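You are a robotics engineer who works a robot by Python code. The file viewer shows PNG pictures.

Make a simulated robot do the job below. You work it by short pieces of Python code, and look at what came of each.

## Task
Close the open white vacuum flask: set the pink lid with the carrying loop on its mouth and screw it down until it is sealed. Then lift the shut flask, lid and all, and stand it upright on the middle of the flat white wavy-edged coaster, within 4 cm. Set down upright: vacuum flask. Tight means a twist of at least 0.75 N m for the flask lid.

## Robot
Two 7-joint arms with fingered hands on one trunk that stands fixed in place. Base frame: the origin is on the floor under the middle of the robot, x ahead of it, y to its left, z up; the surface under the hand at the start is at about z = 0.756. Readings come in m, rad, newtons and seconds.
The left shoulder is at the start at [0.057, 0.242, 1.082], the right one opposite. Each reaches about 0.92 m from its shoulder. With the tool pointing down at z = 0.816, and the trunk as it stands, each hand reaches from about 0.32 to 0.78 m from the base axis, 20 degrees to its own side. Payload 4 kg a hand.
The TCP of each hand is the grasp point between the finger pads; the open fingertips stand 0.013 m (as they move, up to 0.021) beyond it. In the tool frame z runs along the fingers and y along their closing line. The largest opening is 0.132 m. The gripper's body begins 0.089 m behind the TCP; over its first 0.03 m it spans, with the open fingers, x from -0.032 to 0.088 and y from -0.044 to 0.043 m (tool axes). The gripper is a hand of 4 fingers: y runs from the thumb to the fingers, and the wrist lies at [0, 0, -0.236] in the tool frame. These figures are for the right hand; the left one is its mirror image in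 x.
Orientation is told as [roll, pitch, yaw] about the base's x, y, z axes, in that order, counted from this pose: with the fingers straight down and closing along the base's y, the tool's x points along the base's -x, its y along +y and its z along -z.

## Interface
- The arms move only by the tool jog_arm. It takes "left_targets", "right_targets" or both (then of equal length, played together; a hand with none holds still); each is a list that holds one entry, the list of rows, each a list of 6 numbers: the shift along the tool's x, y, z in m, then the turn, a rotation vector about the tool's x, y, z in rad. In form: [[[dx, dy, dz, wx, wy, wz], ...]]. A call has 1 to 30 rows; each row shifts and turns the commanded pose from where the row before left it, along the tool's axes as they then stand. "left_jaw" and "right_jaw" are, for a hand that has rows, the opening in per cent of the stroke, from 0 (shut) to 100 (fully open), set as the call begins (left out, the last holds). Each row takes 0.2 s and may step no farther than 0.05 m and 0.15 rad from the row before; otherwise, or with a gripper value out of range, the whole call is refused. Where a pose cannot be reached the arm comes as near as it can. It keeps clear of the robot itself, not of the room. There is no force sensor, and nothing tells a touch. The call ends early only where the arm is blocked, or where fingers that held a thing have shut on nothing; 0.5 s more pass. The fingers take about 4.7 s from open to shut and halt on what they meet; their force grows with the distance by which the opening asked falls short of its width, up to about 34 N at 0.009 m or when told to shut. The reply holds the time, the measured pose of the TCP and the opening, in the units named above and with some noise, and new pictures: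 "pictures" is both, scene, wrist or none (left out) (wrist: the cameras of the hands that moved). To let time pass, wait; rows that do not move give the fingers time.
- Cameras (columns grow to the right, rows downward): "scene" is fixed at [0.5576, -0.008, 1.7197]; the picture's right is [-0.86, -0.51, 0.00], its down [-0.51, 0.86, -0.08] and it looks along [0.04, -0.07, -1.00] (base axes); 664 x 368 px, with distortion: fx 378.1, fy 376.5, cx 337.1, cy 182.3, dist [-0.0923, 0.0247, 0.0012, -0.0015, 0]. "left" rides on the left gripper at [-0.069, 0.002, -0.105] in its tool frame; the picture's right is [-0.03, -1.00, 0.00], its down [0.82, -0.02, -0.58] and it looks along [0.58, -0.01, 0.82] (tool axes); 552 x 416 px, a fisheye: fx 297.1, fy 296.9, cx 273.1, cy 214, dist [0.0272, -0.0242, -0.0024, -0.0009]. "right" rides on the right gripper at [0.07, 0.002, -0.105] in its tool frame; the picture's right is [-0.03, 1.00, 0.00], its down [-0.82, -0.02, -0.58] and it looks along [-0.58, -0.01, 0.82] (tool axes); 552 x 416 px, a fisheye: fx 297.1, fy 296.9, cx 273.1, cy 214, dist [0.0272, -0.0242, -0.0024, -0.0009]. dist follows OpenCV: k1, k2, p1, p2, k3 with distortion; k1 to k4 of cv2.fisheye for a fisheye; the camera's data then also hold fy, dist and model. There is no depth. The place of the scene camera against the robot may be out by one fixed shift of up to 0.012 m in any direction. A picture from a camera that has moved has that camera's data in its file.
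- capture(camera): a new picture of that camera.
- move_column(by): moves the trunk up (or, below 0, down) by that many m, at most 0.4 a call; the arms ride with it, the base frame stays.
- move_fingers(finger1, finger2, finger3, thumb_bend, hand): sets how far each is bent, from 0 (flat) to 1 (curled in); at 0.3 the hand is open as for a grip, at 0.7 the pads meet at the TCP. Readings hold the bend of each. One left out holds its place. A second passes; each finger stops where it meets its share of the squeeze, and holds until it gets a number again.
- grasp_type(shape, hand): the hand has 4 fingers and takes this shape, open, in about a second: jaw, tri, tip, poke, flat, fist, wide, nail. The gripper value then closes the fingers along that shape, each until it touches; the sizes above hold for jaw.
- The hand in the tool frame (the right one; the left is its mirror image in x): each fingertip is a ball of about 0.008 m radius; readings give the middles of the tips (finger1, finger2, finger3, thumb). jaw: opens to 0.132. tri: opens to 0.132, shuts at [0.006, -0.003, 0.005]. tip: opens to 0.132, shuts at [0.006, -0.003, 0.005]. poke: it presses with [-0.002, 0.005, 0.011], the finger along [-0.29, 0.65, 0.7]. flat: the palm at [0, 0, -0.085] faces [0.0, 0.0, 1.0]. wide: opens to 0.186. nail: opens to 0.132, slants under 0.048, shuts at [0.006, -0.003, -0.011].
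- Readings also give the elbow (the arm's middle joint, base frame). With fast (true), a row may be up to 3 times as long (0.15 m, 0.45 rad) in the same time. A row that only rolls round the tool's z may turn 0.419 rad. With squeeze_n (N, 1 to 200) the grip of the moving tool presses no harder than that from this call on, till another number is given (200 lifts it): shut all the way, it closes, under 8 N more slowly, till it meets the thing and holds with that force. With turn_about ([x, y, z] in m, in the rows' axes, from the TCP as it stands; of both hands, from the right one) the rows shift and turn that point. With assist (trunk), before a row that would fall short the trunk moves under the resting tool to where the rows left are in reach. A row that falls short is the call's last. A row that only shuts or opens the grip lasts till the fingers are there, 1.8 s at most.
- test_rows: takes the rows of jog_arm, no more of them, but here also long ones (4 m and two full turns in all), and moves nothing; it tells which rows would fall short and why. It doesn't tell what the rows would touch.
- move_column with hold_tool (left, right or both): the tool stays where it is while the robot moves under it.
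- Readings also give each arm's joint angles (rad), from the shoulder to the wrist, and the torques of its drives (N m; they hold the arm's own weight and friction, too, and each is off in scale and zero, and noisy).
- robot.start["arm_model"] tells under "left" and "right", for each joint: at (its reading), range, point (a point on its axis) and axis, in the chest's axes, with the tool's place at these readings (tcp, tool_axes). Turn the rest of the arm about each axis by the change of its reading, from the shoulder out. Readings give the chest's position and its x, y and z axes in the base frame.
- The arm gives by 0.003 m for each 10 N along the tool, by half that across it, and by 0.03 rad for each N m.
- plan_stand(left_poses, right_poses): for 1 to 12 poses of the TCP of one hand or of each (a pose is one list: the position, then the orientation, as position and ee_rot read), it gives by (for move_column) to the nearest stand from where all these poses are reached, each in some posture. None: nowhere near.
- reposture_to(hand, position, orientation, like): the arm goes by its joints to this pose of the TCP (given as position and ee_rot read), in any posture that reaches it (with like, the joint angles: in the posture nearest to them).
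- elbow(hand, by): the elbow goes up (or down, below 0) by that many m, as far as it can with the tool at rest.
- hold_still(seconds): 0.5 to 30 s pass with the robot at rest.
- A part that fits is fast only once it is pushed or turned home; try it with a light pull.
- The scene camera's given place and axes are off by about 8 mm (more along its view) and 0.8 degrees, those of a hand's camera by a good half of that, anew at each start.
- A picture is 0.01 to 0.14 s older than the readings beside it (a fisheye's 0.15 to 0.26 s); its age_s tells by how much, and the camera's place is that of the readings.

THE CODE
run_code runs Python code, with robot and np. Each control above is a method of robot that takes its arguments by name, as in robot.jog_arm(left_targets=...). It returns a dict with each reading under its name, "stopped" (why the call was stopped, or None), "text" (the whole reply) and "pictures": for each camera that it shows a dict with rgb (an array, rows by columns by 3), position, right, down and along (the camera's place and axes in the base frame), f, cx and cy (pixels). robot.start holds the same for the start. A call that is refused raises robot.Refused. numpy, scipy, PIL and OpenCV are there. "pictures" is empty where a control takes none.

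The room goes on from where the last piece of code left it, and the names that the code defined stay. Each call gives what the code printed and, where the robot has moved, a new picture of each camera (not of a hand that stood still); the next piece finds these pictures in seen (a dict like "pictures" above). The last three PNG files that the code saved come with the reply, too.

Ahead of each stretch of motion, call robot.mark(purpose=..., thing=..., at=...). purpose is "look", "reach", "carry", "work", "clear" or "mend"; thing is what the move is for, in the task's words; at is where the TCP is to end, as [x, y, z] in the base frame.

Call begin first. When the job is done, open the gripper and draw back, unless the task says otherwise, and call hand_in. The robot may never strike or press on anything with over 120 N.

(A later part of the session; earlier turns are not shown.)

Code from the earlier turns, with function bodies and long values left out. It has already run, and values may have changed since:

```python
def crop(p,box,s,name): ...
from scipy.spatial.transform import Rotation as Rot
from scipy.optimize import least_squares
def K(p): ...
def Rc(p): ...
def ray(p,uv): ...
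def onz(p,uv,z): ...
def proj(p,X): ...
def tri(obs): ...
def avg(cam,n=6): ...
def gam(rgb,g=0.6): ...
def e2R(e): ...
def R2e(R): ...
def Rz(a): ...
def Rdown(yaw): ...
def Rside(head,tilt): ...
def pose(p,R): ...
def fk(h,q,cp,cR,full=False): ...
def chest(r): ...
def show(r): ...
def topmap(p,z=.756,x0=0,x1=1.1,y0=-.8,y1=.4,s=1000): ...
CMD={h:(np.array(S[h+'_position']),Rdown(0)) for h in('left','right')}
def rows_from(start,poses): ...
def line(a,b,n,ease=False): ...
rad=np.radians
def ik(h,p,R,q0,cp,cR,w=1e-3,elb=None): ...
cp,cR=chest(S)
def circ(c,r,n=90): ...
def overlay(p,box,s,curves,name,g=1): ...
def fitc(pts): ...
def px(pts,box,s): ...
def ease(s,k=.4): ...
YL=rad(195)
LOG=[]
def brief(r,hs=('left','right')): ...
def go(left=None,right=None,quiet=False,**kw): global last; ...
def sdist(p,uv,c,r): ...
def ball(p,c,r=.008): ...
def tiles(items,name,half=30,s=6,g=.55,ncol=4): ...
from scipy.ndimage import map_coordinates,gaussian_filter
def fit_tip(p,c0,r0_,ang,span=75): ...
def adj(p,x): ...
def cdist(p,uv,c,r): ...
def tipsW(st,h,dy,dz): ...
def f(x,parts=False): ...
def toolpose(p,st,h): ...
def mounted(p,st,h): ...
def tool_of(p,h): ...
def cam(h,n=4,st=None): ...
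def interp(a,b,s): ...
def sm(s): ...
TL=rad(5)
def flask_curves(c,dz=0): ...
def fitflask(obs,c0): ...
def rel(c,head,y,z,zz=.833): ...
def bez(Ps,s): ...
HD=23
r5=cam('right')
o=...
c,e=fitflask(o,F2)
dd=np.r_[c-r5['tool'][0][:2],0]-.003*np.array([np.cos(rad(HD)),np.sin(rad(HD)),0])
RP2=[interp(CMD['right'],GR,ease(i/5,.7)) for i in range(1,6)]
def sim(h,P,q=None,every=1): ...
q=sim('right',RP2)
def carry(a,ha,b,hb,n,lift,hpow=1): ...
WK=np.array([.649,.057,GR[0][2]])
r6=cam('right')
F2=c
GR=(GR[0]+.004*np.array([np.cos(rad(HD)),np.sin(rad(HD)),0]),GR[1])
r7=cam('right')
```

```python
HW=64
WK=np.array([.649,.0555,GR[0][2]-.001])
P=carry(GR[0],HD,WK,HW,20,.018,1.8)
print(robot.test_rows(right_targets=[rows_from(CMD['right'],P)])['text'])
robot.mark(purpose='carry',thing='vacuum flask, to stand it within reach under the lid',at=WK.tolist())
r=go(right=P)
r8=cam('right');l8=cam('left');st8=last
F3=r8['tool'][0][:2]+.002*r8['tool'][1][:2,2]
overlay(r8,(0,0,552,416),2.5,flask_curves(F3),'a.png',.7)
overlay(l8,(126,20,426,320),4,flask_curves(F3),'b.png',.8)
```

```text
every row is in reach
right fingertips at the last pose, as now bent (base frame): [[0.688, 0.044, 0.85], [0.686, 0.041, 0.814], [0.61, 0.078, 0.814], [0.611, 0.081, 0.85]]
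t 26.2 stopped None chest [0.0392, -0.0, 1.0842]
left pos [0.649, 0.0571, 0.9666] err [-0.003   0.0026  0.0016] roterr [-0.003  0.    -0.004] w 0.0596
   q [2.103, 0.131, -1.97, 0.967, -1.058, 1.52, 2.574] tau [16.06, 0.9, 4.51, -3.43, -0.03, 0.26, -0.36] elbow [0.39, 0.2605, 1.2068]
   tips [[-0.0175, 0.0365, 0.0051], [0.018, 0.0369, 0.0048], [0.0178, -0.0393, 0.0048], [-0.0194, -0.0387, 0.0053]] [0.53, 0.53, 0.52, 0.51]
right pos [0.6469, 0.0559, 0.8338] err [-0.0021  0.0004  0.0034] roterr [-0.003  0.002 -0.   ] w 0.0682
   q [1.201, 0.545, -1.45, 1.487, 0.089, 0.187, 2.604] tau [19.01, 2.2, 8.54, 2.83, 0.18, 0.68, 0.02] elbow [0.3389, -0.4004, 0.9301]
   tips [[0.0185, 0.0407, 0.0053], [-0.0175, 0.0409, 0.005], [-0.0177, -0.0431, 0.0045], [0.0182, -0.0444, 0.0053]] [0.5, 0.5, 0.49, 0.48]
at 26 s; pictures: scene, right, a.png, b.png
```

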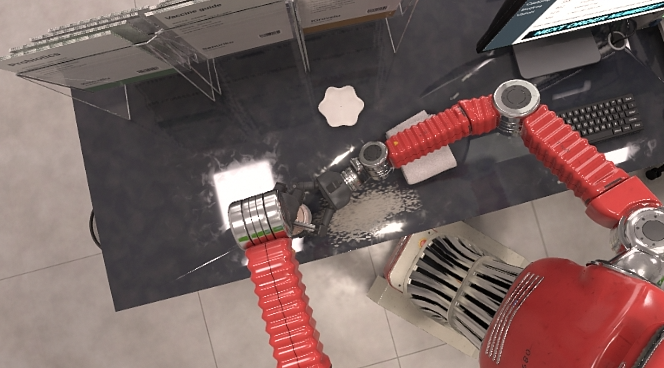

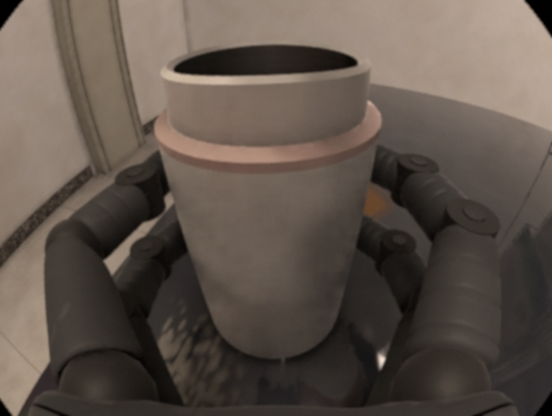

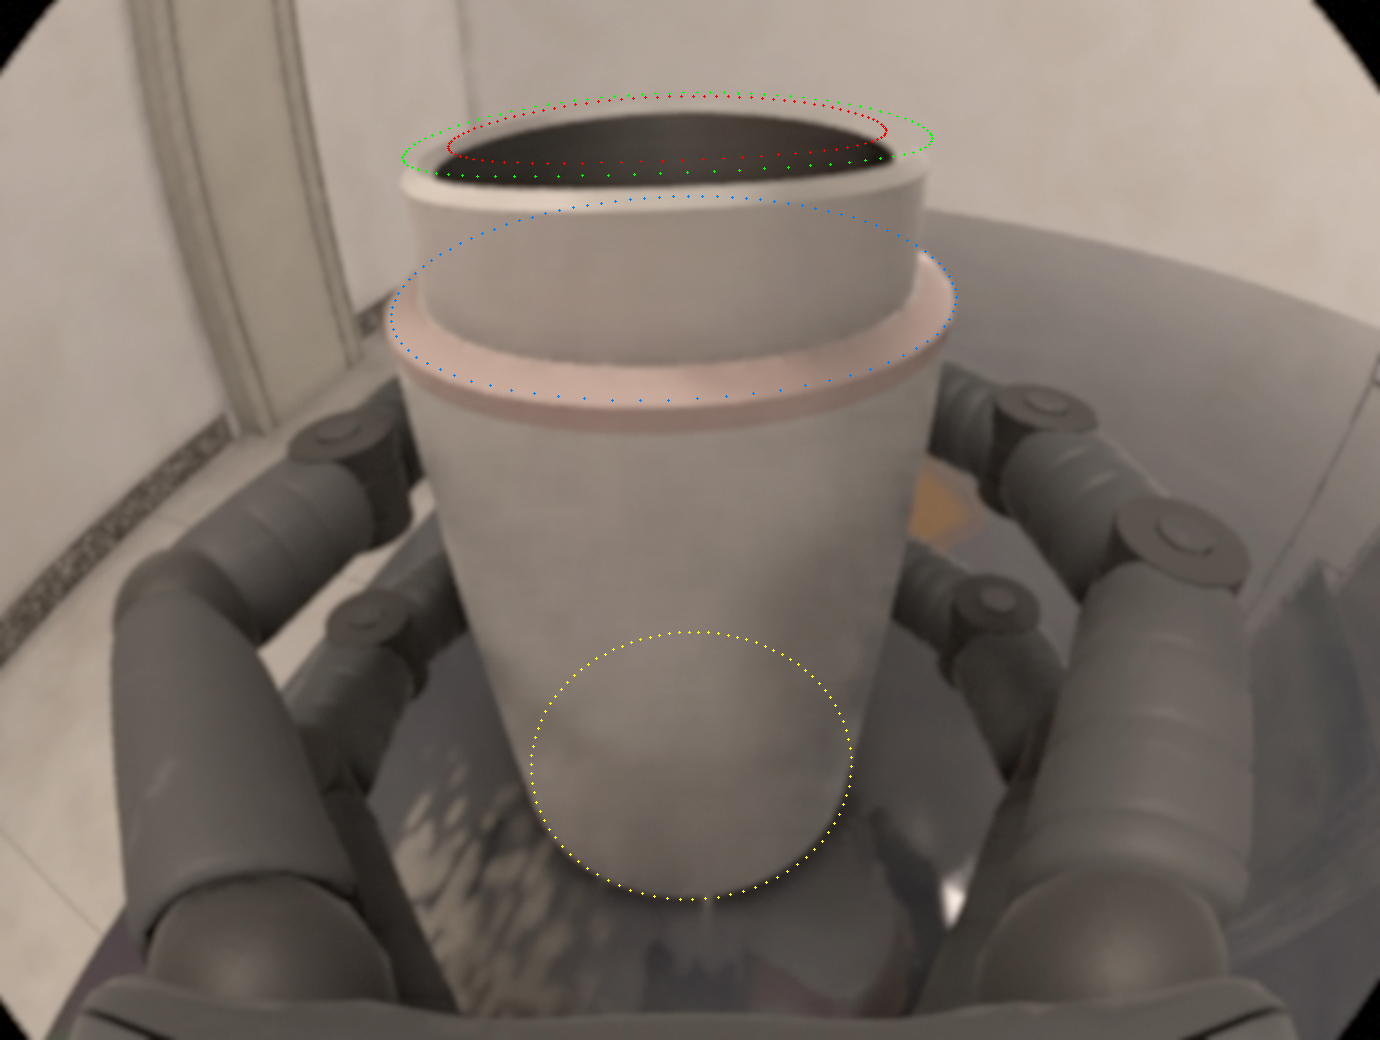

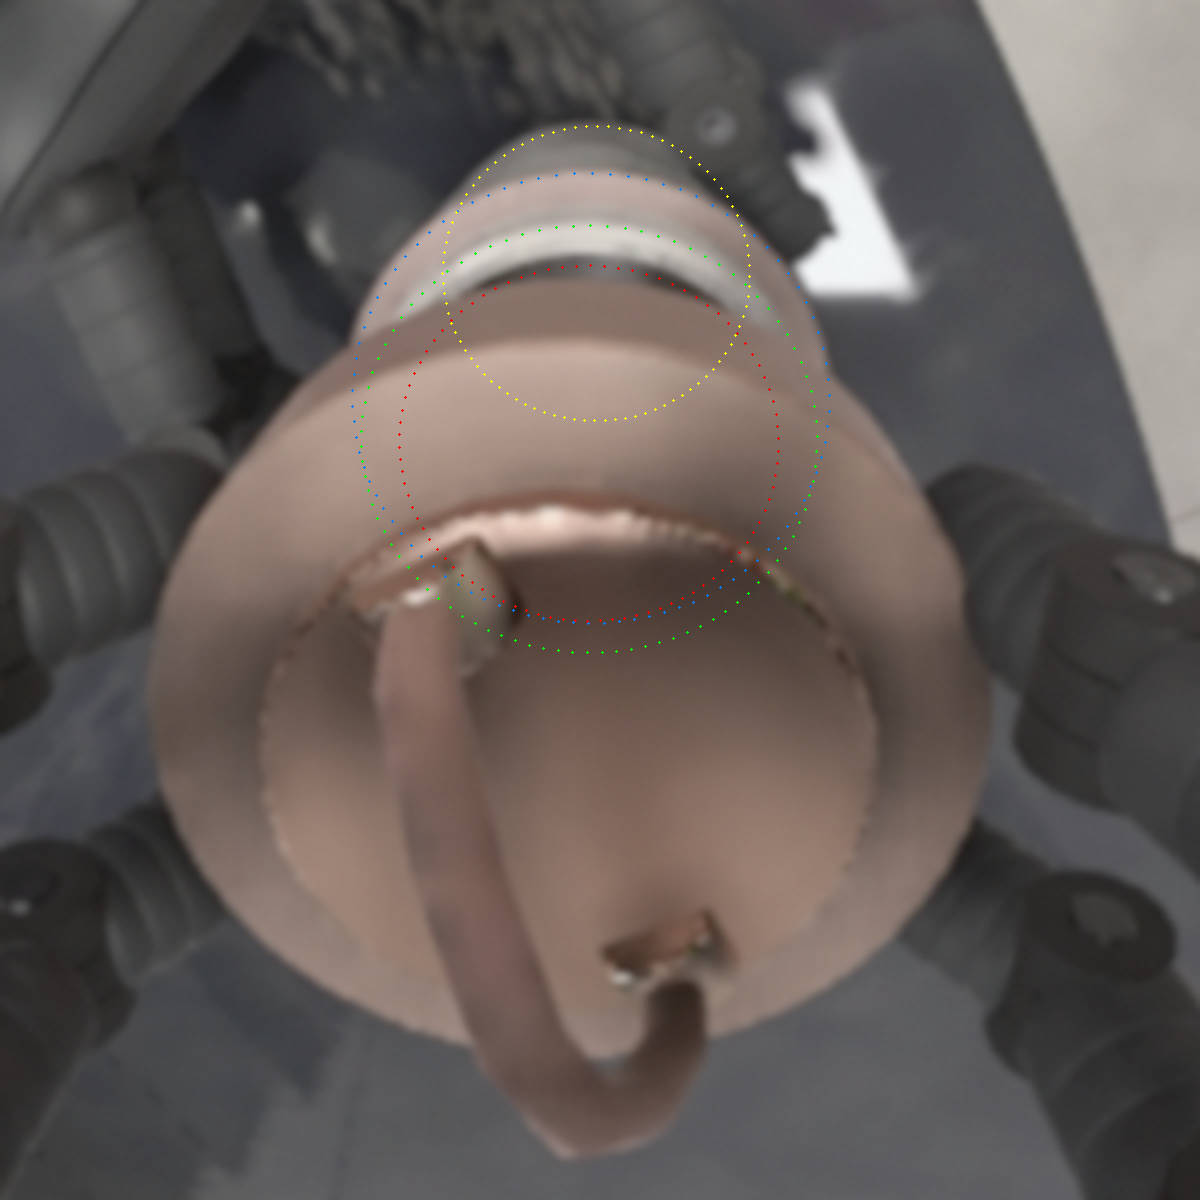

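```python
T=(np.array([.650,.056,.9135]),Rdown(YL))
robot.mark(purpose='carry',thing='pink lid onto the flask mouth',at=[.650,.056,.895])
r=go(left=[interp(CMD['left'],T,ease(i/5,.7)) for i in range(1,6)])
r9=cam('right');l9=cam('left');st9=last
crop(gam(r9['rgb'],.7),(100,0,440,190),4.5,'a.png')
crop(gam(l9['rgb'],.8),(146,40,396,240),5,'b.png')
```

```text
t 27.7 stopped None chest [0.0391, -0.0, 1.0842]
left pos [0.6485, 0.0567, 0.9159] err [-0.0015  0.0007  0.0024] roterr [-0.003  0.    -0.004] w 0.0596
   q [2.042, 0.143, -1.995, 1.021, -1.094, 1.436, 2.604] tau [16.23, 0.42, 5.11, -3.42, 0.0, 0.29, -0.4] elbow [0.3965, 0.2662, 1.1821]
   tips [[-0.0175, 0.0365, 0.0051], [0.018, 0.0369, 0.0048], [0.0178, -0.0393, 0.0048], [-0.0172, -0.0382, 0.0045]] [0.53, 0.53, 0.52, 0.51]
right pos [0.6468, 0.0558, 0.8338] err [-0.0022  0.0003  0.0034] roterr [-0.005  0.003  0.003] w 0.0682
   q [1.203, 0.545, -1.452, 1.487, 0.089, 0.187, 2.604] tau [17.56, 1.35, 8.0, 2.57, 0.2, 0.58, -0.02] elbow [0.3343, -0.3982, 0.9276]
   tips [[0.0185, 0.0407, 0.0053], [-0.0175, 0.0409, 0.005], [-0.0177, -0.0431, 0.0045], [0.0182, -0.0444, 0.0053]] [0.5, 0.5, 0.49, 0.48]
at 28 s; pictures: scene, left, a.png, b.png
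```

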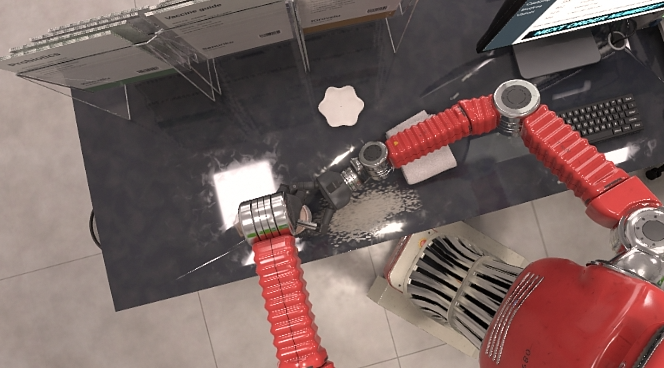

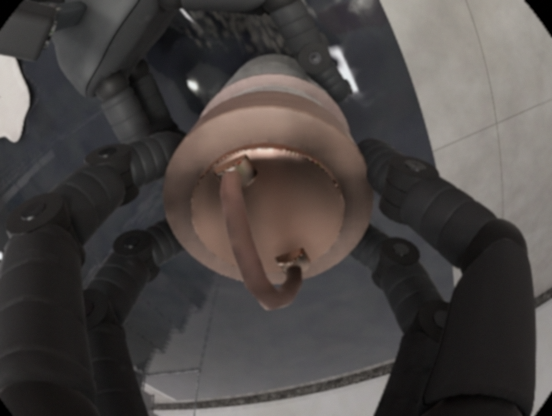

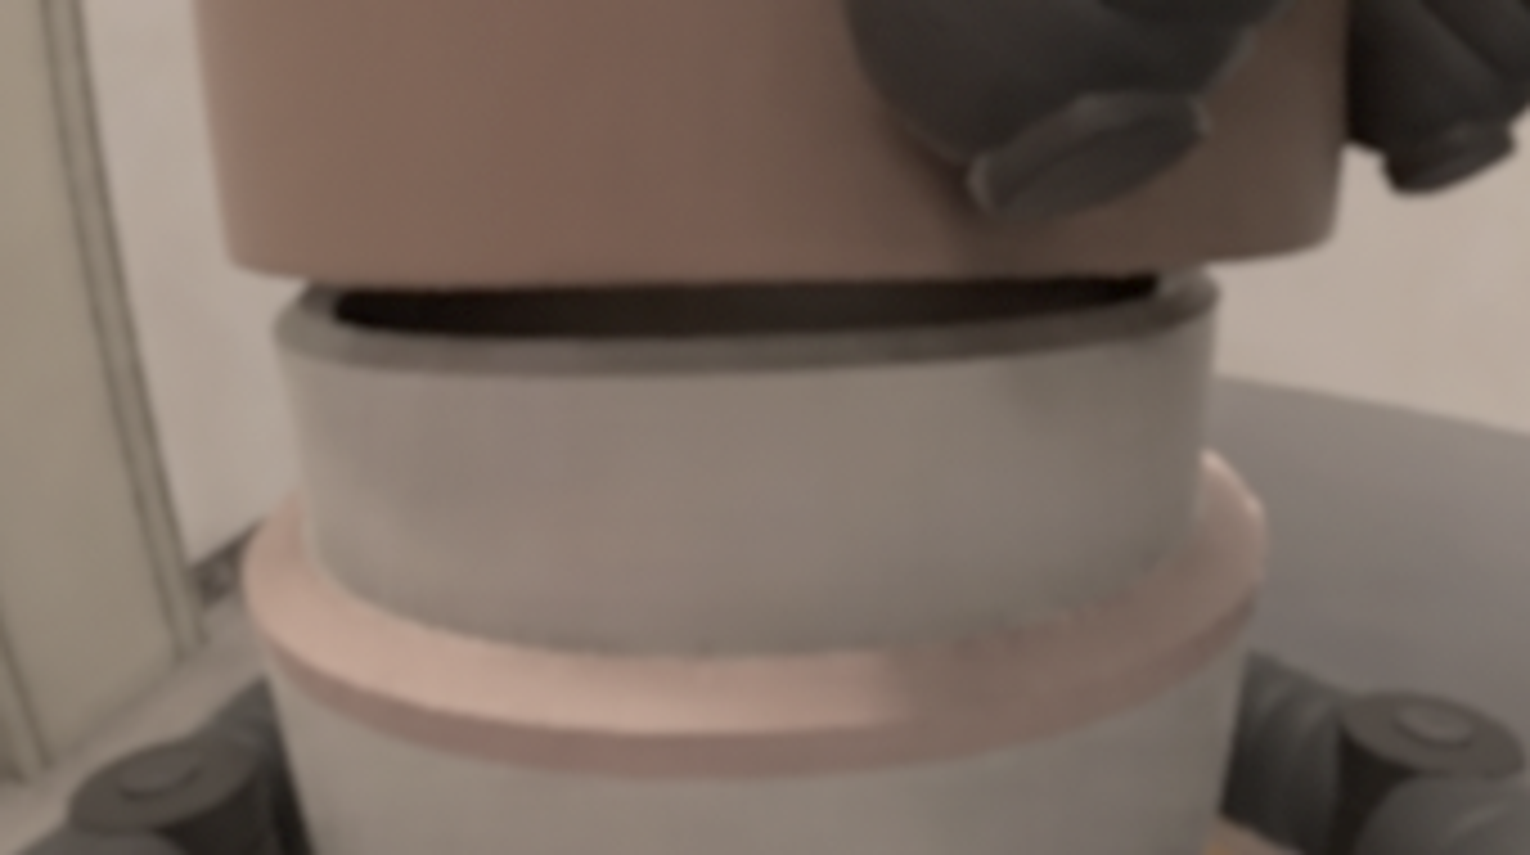

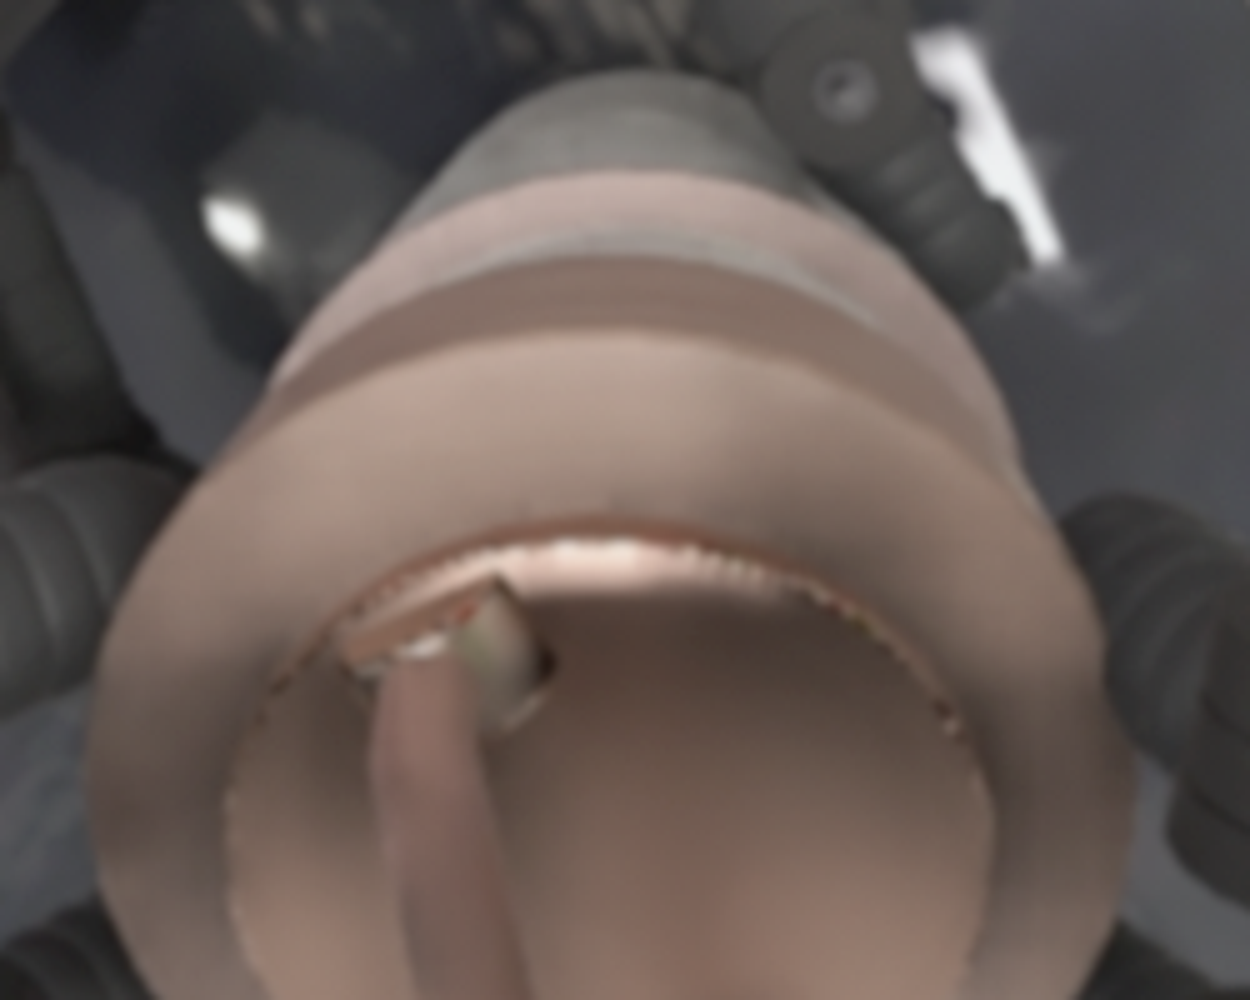

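```python
def snap(p,uv,dirs,w=2.5):
    g=gaussian_filter(p['rgb'].astype(float),(.6,.6,0));out=[]
    for u,d in zip(uv,np.broadcast_to(np.array(dirs,float),np.shape(uv))):
        t=np.arange(-w,w,.05);v=np.array([map_coordinates(g[...,k],[u[1]+t*d[1],u[0]+t*d[0]],order=3,mode='nearest') for k in range(3)])
        out.append(u+d*t[np.argmax(np.linalg.norm(np.gradient(v,axis=1),axis=0))])
    return np.array(out)
b=(100,0)
lidS=snap(r9,px([(197,30),(210,130),(222,220),(1342,165),(1337,215)],b,4.5),(1,0))
lidB=snap(r9,px([(270,275),(400,289),(600,287),(800,284),(1100,273),(1270,258)],b,4.5),(0,1))
nkS=snap(r9,px([(285,400),(296,470),(1212,340),(1203,420)],b,4.5),(1,0))
nkT=snap(r9,px([(350,362),(500,374),(700,374),(900,365),(1050,352),(1170,326)],b,4.5),(0,1))
rgB=snap(r9,px([(330,707),(500,762),(700,778),(900,764),(1100,710),(1200,655)],b,4.5),(0,1))
bdS=snap(r9,np.r_[px([(285,750),(304,835),(1240,700),(1227,780)],b,4.5),px([(485,650),(510,745),(880,660),(858,750)],(0,0),2.5)],(1,0))
b=(146,40)
lT=snap(l9,px([(350,385),(450,348),(600,328),(750,347),(900,410)],b,5),(0,1))
lT=np.r_[lT,snap(l9,px([(88,770),(1135,800)],b,5),(1,0)),snap(l9,px([(400,1025),(800,1008)],(126,20),4),(0,1))]
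lB=snap(l9,px([(400,303),(500,266),(610,254),(720,265),(830,305)],b,5),(0,1),2)
lR=snap(l9,px([(310,322),(360,265),(450,212),(540,179),(630,170),(730,180),(960,325),(1000,400)],b,5),(0,1),2)
def g1(x):
    fx,fy,rn,zm,zr,lx,ly,lz,lr=x
    return np.r_[sdist(r9,bdS,[fx,fy],.0378),sdist(r9,nkS,[fx,fy],rn),cdist(r9,nkT,[fx,fy,zm],rn),cdist(r9,rgB,[fx,fy,zr],.0383),sdist(r9,lidS,[lx,ly],lr),cdist(r9,lidB,[lx,ly,lz],lr),(lr-.0383)/.0001]
s=least_squares(g1,[.647,.057,.033,.892,.872,.649,.056,.896,.0385],x_scale=.001);print(s.x,s.fun.round(1));xr=s.x
dr=xr[5:7]-xr[:2];nr=np.array([np.sin(rad(HW)),-np.cos(rad(HW))]);print('right cam: lid-flask',dr,'lateral',dr@nr)
def az(p,uv):
    d=np.atleast_2d(ray(p,uv));return np.arctan2(d[:,1],d[:,0])
print('lid az',az(r9,lidS),'neck',az(r9,nkS),'body',az(r9,bdS))
lidH=.0215
def g2(x):
    fx,fy,lx,ly,lz,H=x
    return np.r_[cdist(l9,lT,[lx,ly,lz+H],.0383),cdist(l9,lB,[lx,ly,lz],.0383),cdist(l9,lR,[fx,fy,lz-(xr[7]-xr[4])],.0383)]
s=least_squares(g2,[.647,.057,.649,.056,.898,.021],x_scale=.001);print(s.x,s.fun.round(1));xl=s.x
dl=xl[2:4]-xl[:2];nl=np.array([np.sin(rad(15)),-np.cos(rad(15))]);print('left cam: lid-flask',dl,'lateral',dl@nl)
print('from laterals',np.linalg.solve([nr,nl],[dr@nr,dl@nl]))
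print('lid in tool',l9['tool'][1].T@(xl[2:5]-l9['tool'][0]))
```

```text
[0.6462 0.0568 0.0326 0.891  0.8713 0.6499 0.058  0.8963 0.0383] [ 0.3  0.6  0.   0.1  0.3  0.6 -0.7 -0.7 -0.6 -0.4  0.6  0.2 -0.1 -0.3 -0.1 -0.1  0.3  0.5 -0.6  0.2  0.4  0.2  0.2 -0.9  0.1  0.2  0.2  0.  -0.2 -1.2 -0.1
  0.1  0.2  1.  -0.2  0. ]
right cam: lid-flask [0.0037 0.0012] lateral 0.0028040277922878093
lid az [1.51   1.5107 1.5106 0.7221 0.7228] neck [1.485  1.4857 0.8004 0.8018] body [1.5454 1.5466 0.7453 0.745  1.5456 1.5481 0.7492 0.7496]
[0.6475 0.057  0.6511 0.0565 0.8977 0.0232] [-0.2 -0.1 -0.2 -1.3 -0.6 -0.1  0.3 -0.8 -0.3  0.1  0.6  0.3  0.6  0.6  1.5  0.9 -0.2 -0.5 -1.1 -0.9  0.7  1.3]
left cam: lid-flask [ 0.0036 -0.0005] lateral 0.001444837551277858
from laterals [ 0.0027 -0.0008]
lid in tool [ 0.0024 -0.0007  0.0183]
at 28 s; pictures: none, as the robot has not moved
```

```python
def lidpos(p,guess):
    # lid's lower edge and sides in the right camera
    im=gaussian_filter(p['rgb'].astype(float),(.7,.7,0));red=(im[...,0]-im[...,1])/(im[...,0]+1)
    return red
a=CMD['left'][0].copy();xy=a[:2]+[-.003,.0004]
P=[(np.r_[a[:2]*.3+xy*.7,a[2]-.001],Rdown(YL)),(np.r_[xy,a[2]-.0025],Rdown(YL))]+[(np.r_[xy,a[2]-d_],Rdown(YL)) for d_ in(.005,.0075,.010,.012)]
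r=go(left=P)
r10=cam('right')
def lidview(p,name='a.png'):
    fx,fy=xr[:2];q=dict(r9);q['rgb']=p['rgb']
    z=xr[7]+last['left_position'][2]-st9['left_position'][2]
    overlay(q,(100,0,440,190),4.5,[circ([fx,fy,z],.0383),circ([fx,fy,xr[4]],.0383)],name,.7)
lidview(r10)
```

```text
t 29.4 stopped None chest [0.0392, -0.0, 1.0837]
left pos [0.6458, 0.0551, 0.9015] err [-0.0012 -0.0013  0.    ] roterr [-0.003  0.    -0.004] w 0.0596
   q [2.044, 0.147, -2.033, 1.052, -1.077, 1.395, 2.615] tau [16.71, 1.13, 5.07, -3.02, -0.09, 0.2, -0.31] elbow [0.398, 0.2657, 1.1826]
   tips [[-0.0183, 0.0376, 0.005], [0.0185, 0.0371, 0.004], [0.0178, -0.0393, 0.0048], [-0.0172, -0.0382, 0.0045]] [0.53, 0.53, 0.52, 0.51]
right pos [0.6467, 0.0558, 0.8338] err [-0.0023  0.0003  0.0034] roterr [-0.005  0.003  0.001] w 0.0682
   q [1.203, 0.546, -1.452, 1.489, 0.089, 0.185, 2.604] tau [17.76, 2.17, 7.86, 2.95, 0.17, 0.55, 0.0] elbow [0.3335, -0.4008, 0.9275]
   tips [[0.0185, 0.0407, 0.0053], [-0.0175, 0.0409, 0.005], [-0.0177, -0.0431, 0.0045], [0.0182, -0.0444, 0.0053]] [0.5, 0.5, 0.49, 0.48]
at 29 s; pictures: scene, left, a.png
```

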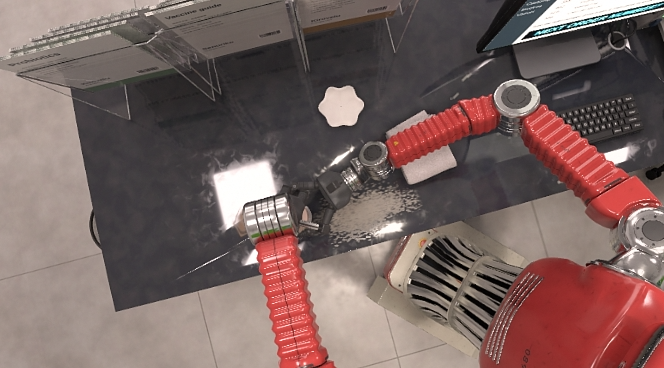

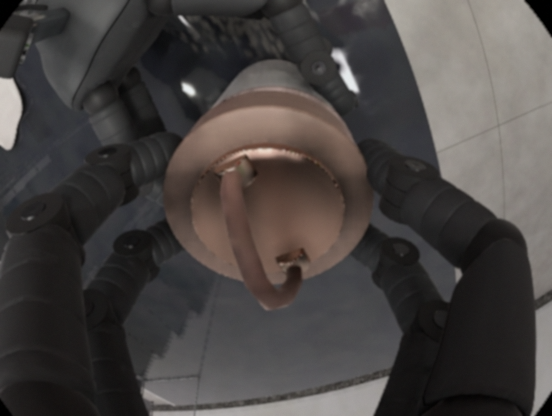

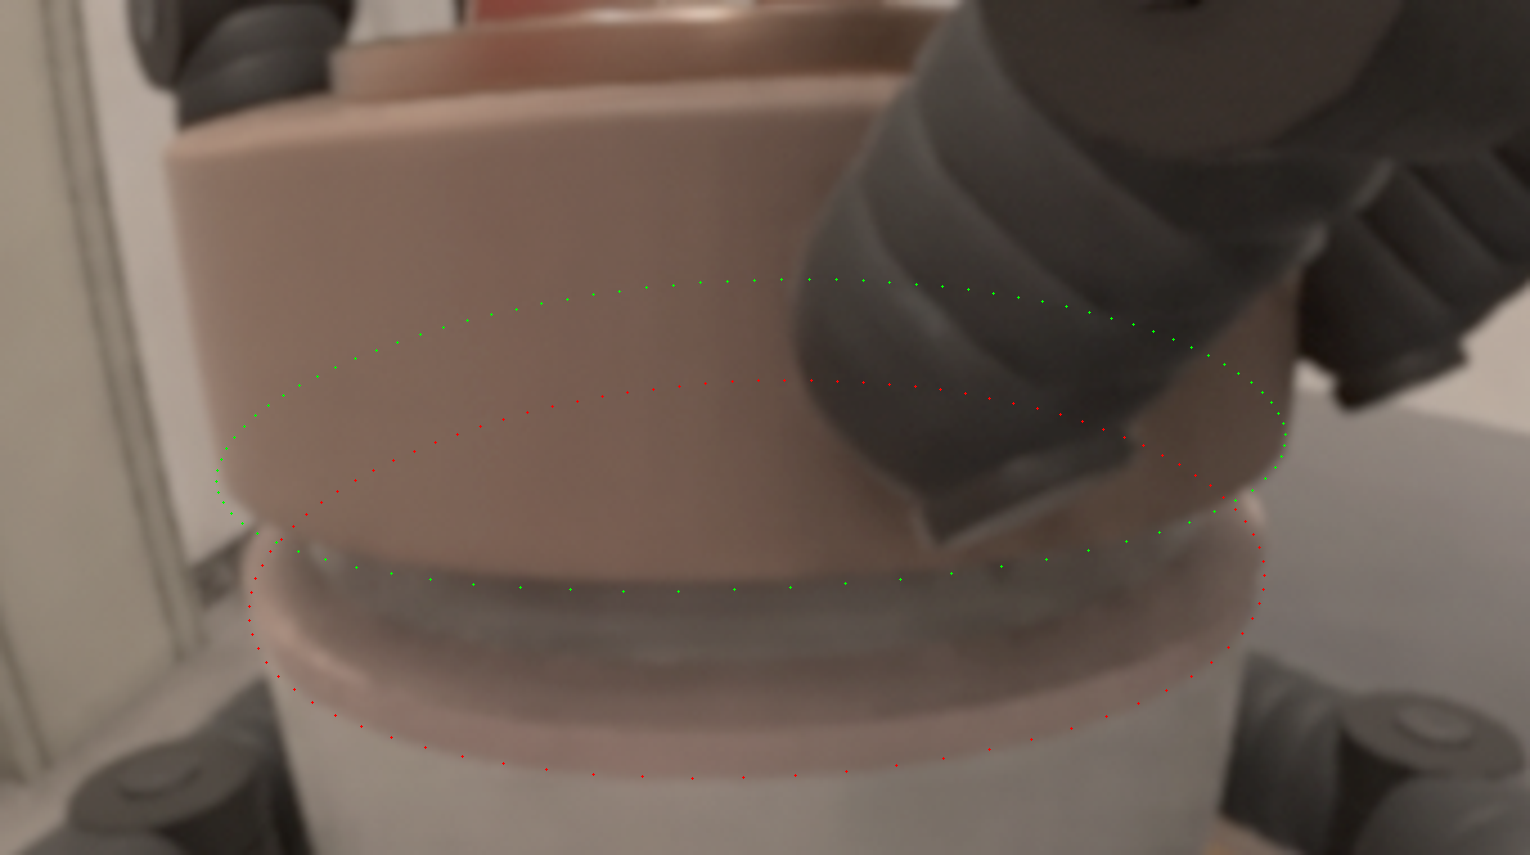

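```python
def lidz(p,z0):
    q=dict(r9);q['rgb']=p['rgb'];fx,fy=xr[:2]
    im=gaussian_filter(p['rgb'].astype(float),(.7,.7,0))[...,0]
    a=rad(HW+180)+rad(np.linspace(-45,45,19));zs=np.arange(z0-.005,z0+.005,.0001);out=[]
    for t in a:
        uv=proj(q,np.c_[np.full(len(zs),fx+.0383*np.cos(t)),np.full(len(zs),fy+.0383*np.sin(t)),zs])
        v=map_coordinates(im,[uv[:,1],uv[:,0]],order=3);out.append(zs[np.argmax(np.gradient(v))])
    return np.array(out)
print(lidz(r10,.882))
a=CMD['left'][0].copy()
r=go(left=[(a-[0,0,d_],Rdown(YL)) for d_ in(.0015,.003,.004)])
r11=cam('right');lidview(r11);print(lidz(r11,.880))
```

```text
[0.8817 0.8827 0.8816 0.8828 0.8828 0.8826 0.8826 0.8825 0.8825 0.8824 0.8825 0.8824 0.8822 0.8823 0.8844 0.8821 0.8814 0.8808 0.8811]
t 30.5 stopped None chest [0.0391, -0.0, 1.0837]
left pos [0.6468, 0.0577, 0.8998] err [-0.0002  0.0013  0.0023] roterr [-0.003 -0.002 -0.005] w 0.0596
   q [2.042, 0.148, -2.035, 1.059, -1.08, 1.388, 2.618] tau [15.25, -0.85, 5.08, -2.64, 0.73, 0.38, -0.37] elbow [0.3965, 0.2668, 1.1849]
   tips [[-0.0183, 0.0376, 0.005], [0.0185, 0.0371, 0.004], [0.0178, -0.0393, 0.0048], [-0.0172, -0.0382, 0.0045]] [0.53, 0.53, 0.52, 0.51]
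right pos [0.6447, 0.0549, 0.8329] err [-0.0043 -0.0006  0.0025] roterr [-0.004  0.002  0.001] w 0.0682
   q [1.203, 0.546, -1.45, 1.491, 0.089, 0.185, 2.604] tau [17.58, 1.96, 8.34, 2.28, 0.18, 0.32, -0.03] elbow [0.3335, -0.4008, 0.9275]
   tips [[0.0185, 0.0407, 0.0053], [-0.0175, 0.0409, 0.005], [-0.0177, -0.0431, 0.0045], [0.0182, -0.0444, 0.0053]] [0.5, 0.5, 0.49, 0.48]
[0.8799 0.8804 0.8801 0.8802 0.8801 0.88   0.88   0.88   0.88   0.88   0.88   0.8799 0.8799 0.8799 0.8798 0.8799 0.8801 0.88   0.8799]
at 31 s; pictures: scene, a.png
```

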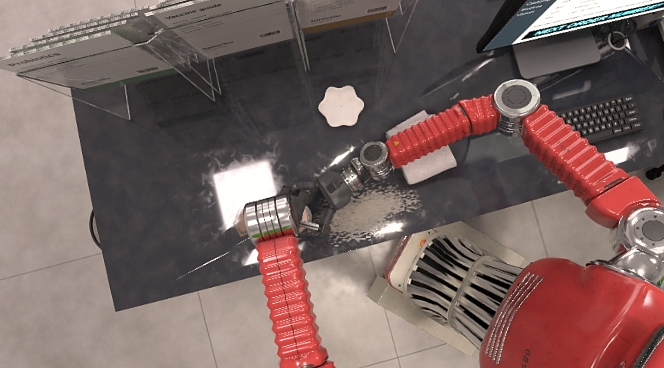

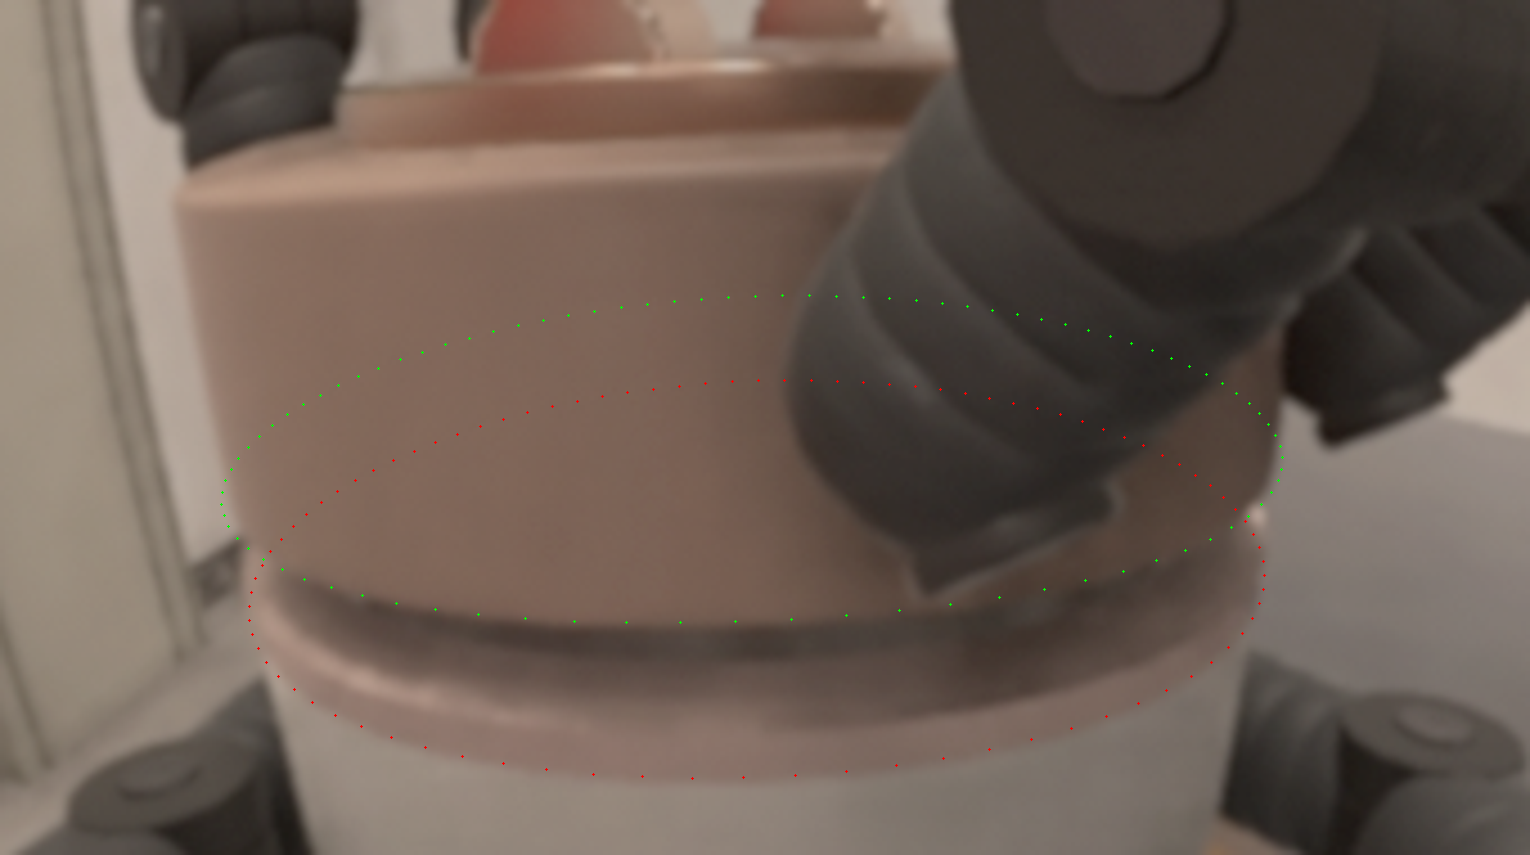

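```python
TAU0=np.array([16.4,.75,5.05,-3.15,-.04,.245,-.35])
def wrench(r):
    P,R,pts,ax=fk('left',r['left_joint angles'],*chest(r),True)
    P=P+.012*R[:,2]
    J=np.c_[np.cross(ax,P-pts),ax];sg=np.array([.4,.4,.3,.3,.06,.06,.04])
    A=np.r_[J/sg[:,None],np.diag([0,0,0,1/.3,1/.3,0])];b=np.r_[(np.array(r['left_joint torques'])-TAU0)/sg,np.zeros(6)]
    return np.linalg.lstsq(A,b,rcond=None)[0]   # what the hand exerts
print(wrench(LOG[-2]),wrench(last))
```

```text
[-0.2447  0.3062  0.2305 -0.0637 -0.1259  0.0384] [-1.3229 -1.7368 -1.1306 -0.0147  0.3025 -0.014 ]
at 31 s; pictures: none, as the robot has not moved
```

```python
LOFF=np.array([.0005,-.001,0])
yaw=YL;AX=CMD['left'][0]+CMD['left'][1]@LOFF
def screw(dang,dz,n,dxy=(0,0),**kw):
    global yaw,AX
    P=[]
    for i in range(1,n+1):
        s_=i/n;R=Rdown(yaw-dang*s_);P.append((AX+np.r_[np.array(dxy)*min(1,3*s_),-dz*s_]-R@LOFF,R))
    yaw-=dang;AX=AX+np.r_[dxy,-dz]
    return go(left=P,**kw)
robot.mark(purpose='work',thing='pink lid, screwing it down',at=[.647,.057,.894])
r=screw(rad(90),.002,11,(.0002,.0003))
r12=cam('right');lidview(r12);print(lidz(r12,.879),wrench(last))
```

```text
t 33.2 stopped None chest [0.0387, 0.0001, 1.0841]
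left pos [0.6452, 0.058, 0.8985] err [-0.0011 -0.      0.003 ] roterr [-0.002  0.004  0.   ] w 0.0596
   q [1.962, 0.183, -1.873, 1.059, -1.23, 1.475, 1.086] tau [15.26, 0.77, 4.33, -1.6, 0.03, 0.9, -0.35] elbow [0.403, 0.2794, 1.1598]
   tips [[-0.0183, 0.0376, 0.005], [0.0185, 0.0371, 0.004], [0.0178, -0.0393, 0.0048], [-0.0172, -0.0382, 0.0045]] [0.53, 0.53, 0.52, 0.51]
right pos [0.6471, 0.0562, 0.8341] err [-0.0019  0.0007  0.0037] roterr [-0.003  0.001 -0.   ] w 0.0682
   q [1.201, 0.546, -1.45, 1.492, 0.089, 0.18, 2.602] tau [18.39, 3.37, 8.77, 1.64, 0.23, 0.25, 0.0] elbow [0.3335, -0.4008, 0.9275]
   tips [[0.0186, 0.0405, 0.0048], [-0.0175, 0.0409, 0.005], [-0.0177, -0.0431, 0.0045], [0.0182, -0.0444, 0.0053]] [0.5, 0.5, 0.49, 0.48]
[0.8823 0.8789 0.8813 0.8808 0.8792 0.8793 0.8792 0.8792 0.8792 0.8792 0.8791 0.8792 0.8792 0.8792 0.8792 0.8793 0.8793 0.8792 0.8793] [-3.7288  0.9957 -1.558   0.1754 -0.4066 -0.0084]
at 33 s; pictures: scene, left, a.png
```

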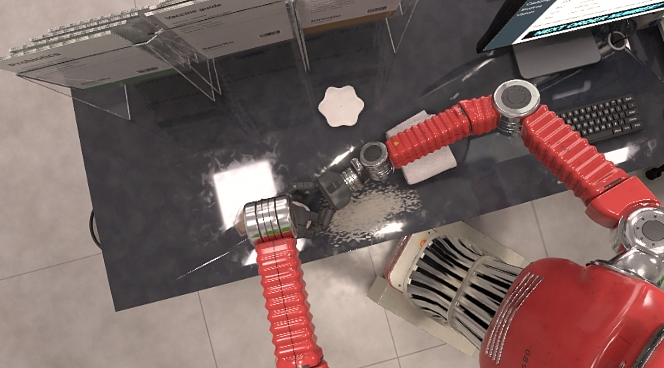

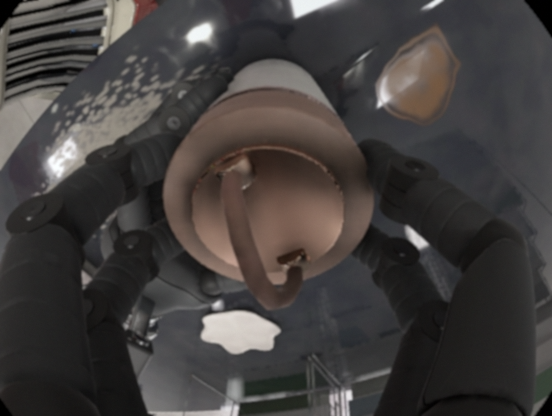

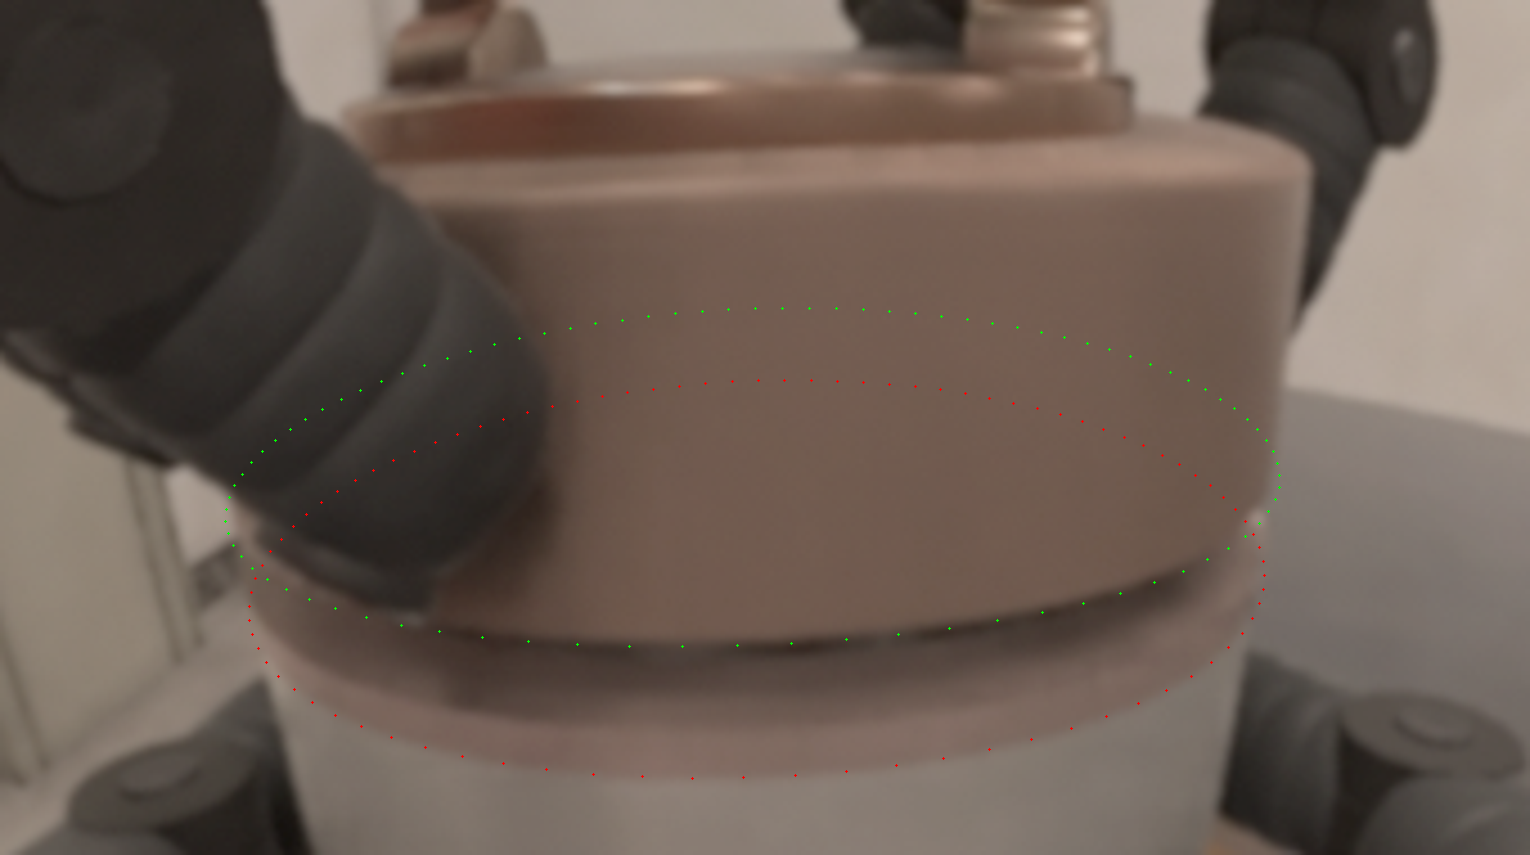

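```python
r=screw(rad(110),.0012,14,(.0004,-.0002))
r13=cam('right');lidview(r13);print(lidz(r13,.879),wrench(last))
```

```text
t 36.5 stopped None chest [0.0386, 0.0, 1.084]
left pos [0.6473, 0.0594, 0.8975] err [-0.0011  0.0009  0.0032] roterr [ 0.001 -0.001 -0.003] w 0.0594
   q [1.895, 0.197, -1.744, 1.054, -1.351, 1.539, -0.82] tau [14.21, 0.11, 5.12, -1.21, -0.09, -0.02, -0.37] elbow [0.4052, 0.2824, 1.1396]
   tips [[-0.0183, 0.0376, 0.005], [0.0185, 0.0371, 0.004], [0.0178, -0.0393, 0.0048], [-0.0191, -0.0395, 0.0046]] [0.53, 0.53, 0.52, 0.51]
right pos [0.6474, 0.0558, 0.8341] err [-0.0016  0.0003  0.0037] roterr [-0.003  0.002 -0.002] w 0.0682
   q [1.201, 0.546, -1.45, 1.491, 0.089, 0.18, 2.604] tau [18.29, 1.84, 8.72, 2.12, 0.18, 0.54, 0.0] elbow [0.3335, -0.4008, 0.9275]
   tips [[0.0179, 0.0416, 0.0046], [-0.0175, 0.0409, 0.005], [-0.0177, -0.0431, 0.0045], [0.0182, -0.0444, 0.0053]] [0.5, 0.5, 0.49, 0.48]
[0.8784 0.8743 0.8783 0.8783 0.8782 0.8781 0.8781 0.878  0.8776 0.8781 0.878  0.878  0.8779 0.878  0.878  0.878  0.8781 0.8783 0.8772] [-1.8672 -1.4562 -3.4484  0.1668 -0.6421 -0.0329]
at 37 s; pictures: scene, left, a.png
```

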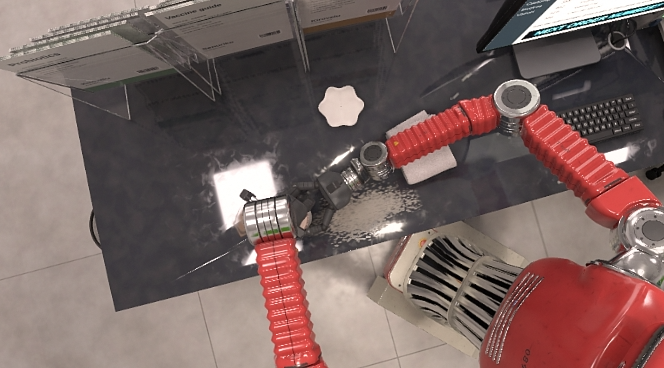

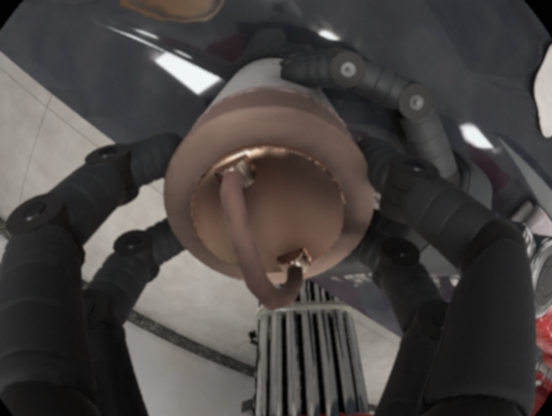

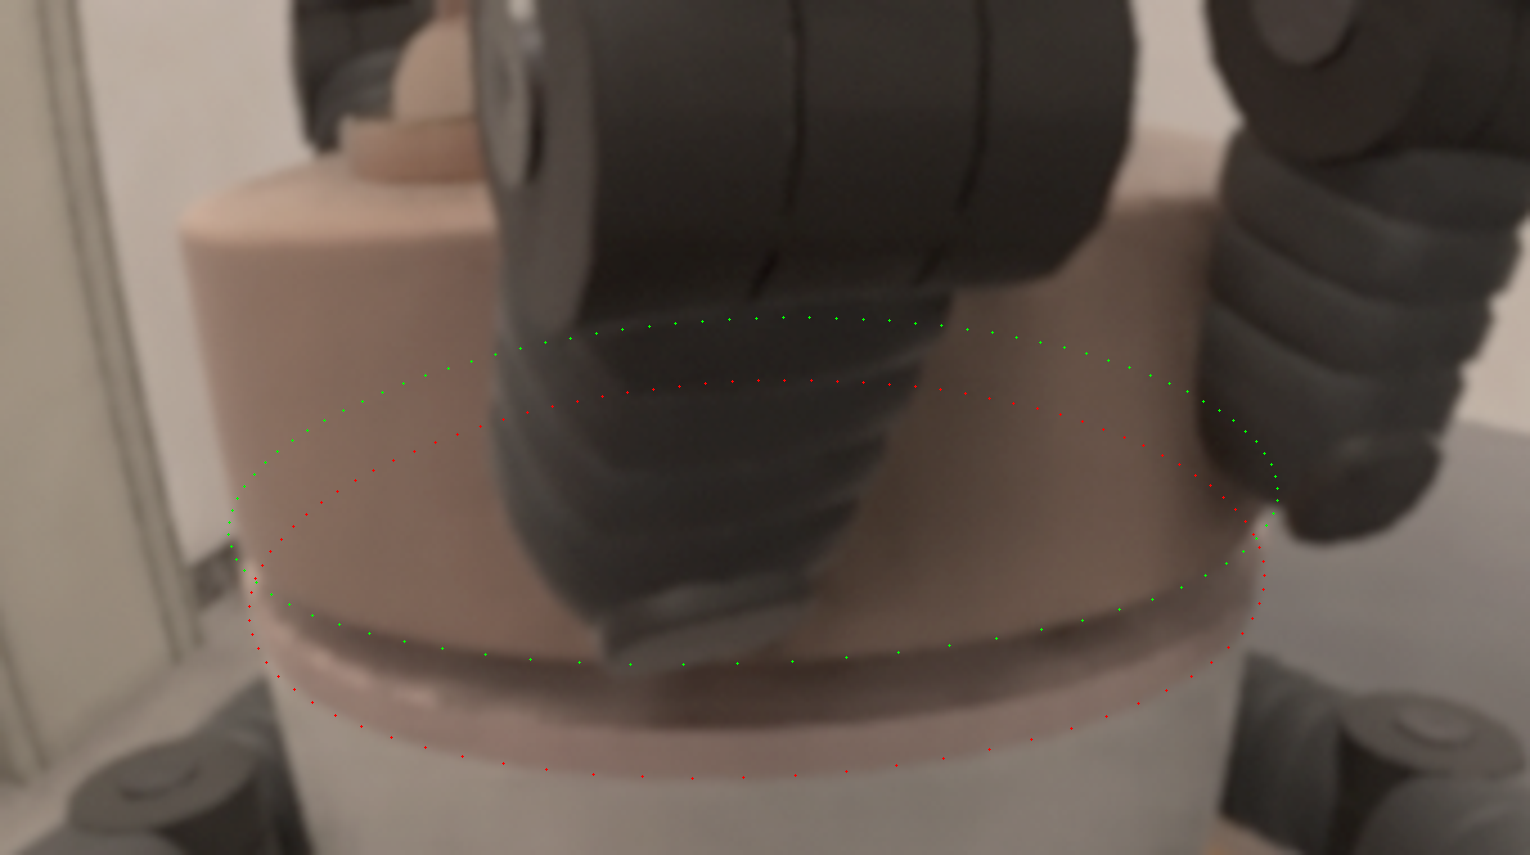

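```python
def twist(): return TAU0[6]-last['left_joint torques'][6]
def line_(): 
    R=e2R(last['left_ee_rot']);print('turned',round(np.degrees(YL-yaw),1),'q7',last['left_joint angles'][6],'twist',round(twist(),2),'lag',Rot.from_matrix(R@CMD['left'][1].T).as_rotvec().round(3),wrench(last).round(1),'R',last['right_joint torques'],last['left_gripper_width'],last['right_gripper_width'])
for dg,n in((48,6),(24,3),(24,3),(22,3)):
    screw(rad(dg),.0034*dg/360,n,quiet=True);line_()
    if twist()>.15 or last['stopped']:break
r14=cam('right');lidview(r14);print(lidz(r14,.878))
```

```text
turned 248.0 q7 -1.649 twist 0.04 lag [ 0.003 -0.001  0.003] [-2.9 -0.3 -3.2  0.1 -0.7 -0.1] R [17.51, 2.49, 8.82, 2.53, 0.2, 0.64, -0.05] 0.0594 0.0682
turned 272.0 q7 -2.07 twist 0.04 lag [ 0.002 -0.005 -0.002] [-3.  -1.3 -3.3  0.3 -0.6 -0.1] R [18.25, 1.51, 8.66, 2.12, 0.21, 0.56, -0.02] 0.0594 0.0682
turned 296.0 q7 -2.485 twist 0.01 lag [ 0.003 -0.002  0.002] [-3.7 -1.3 -2.4  0.1 -0.7 -0. ] R [18.17, 1.91, 8.8, 3.14, 0.12, 0.57, -0.02] 0.0594 0.0682
turned 318.0 q7 -2.868 twist 0.07 lag [ 0.001 -0.003 -0.003] [-5.3 -1.5 -3.3  0.1 -0.6 -0.1] R [18.16, 2.18, 8.79, 3.17, 0.18, 0.48, -0.02] 0.0594 0.0682
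[0.8772 0.8772 0.8769 0.877  0.8769 0.8768 0.8768 0.8767 0.8767 0.8766 0.8767 0.8767 0.8767 0.8767 0.8767 0.8767 0.8767 0.8768 0.8768]
at 42 s; pictures: scene, left, a.png
```

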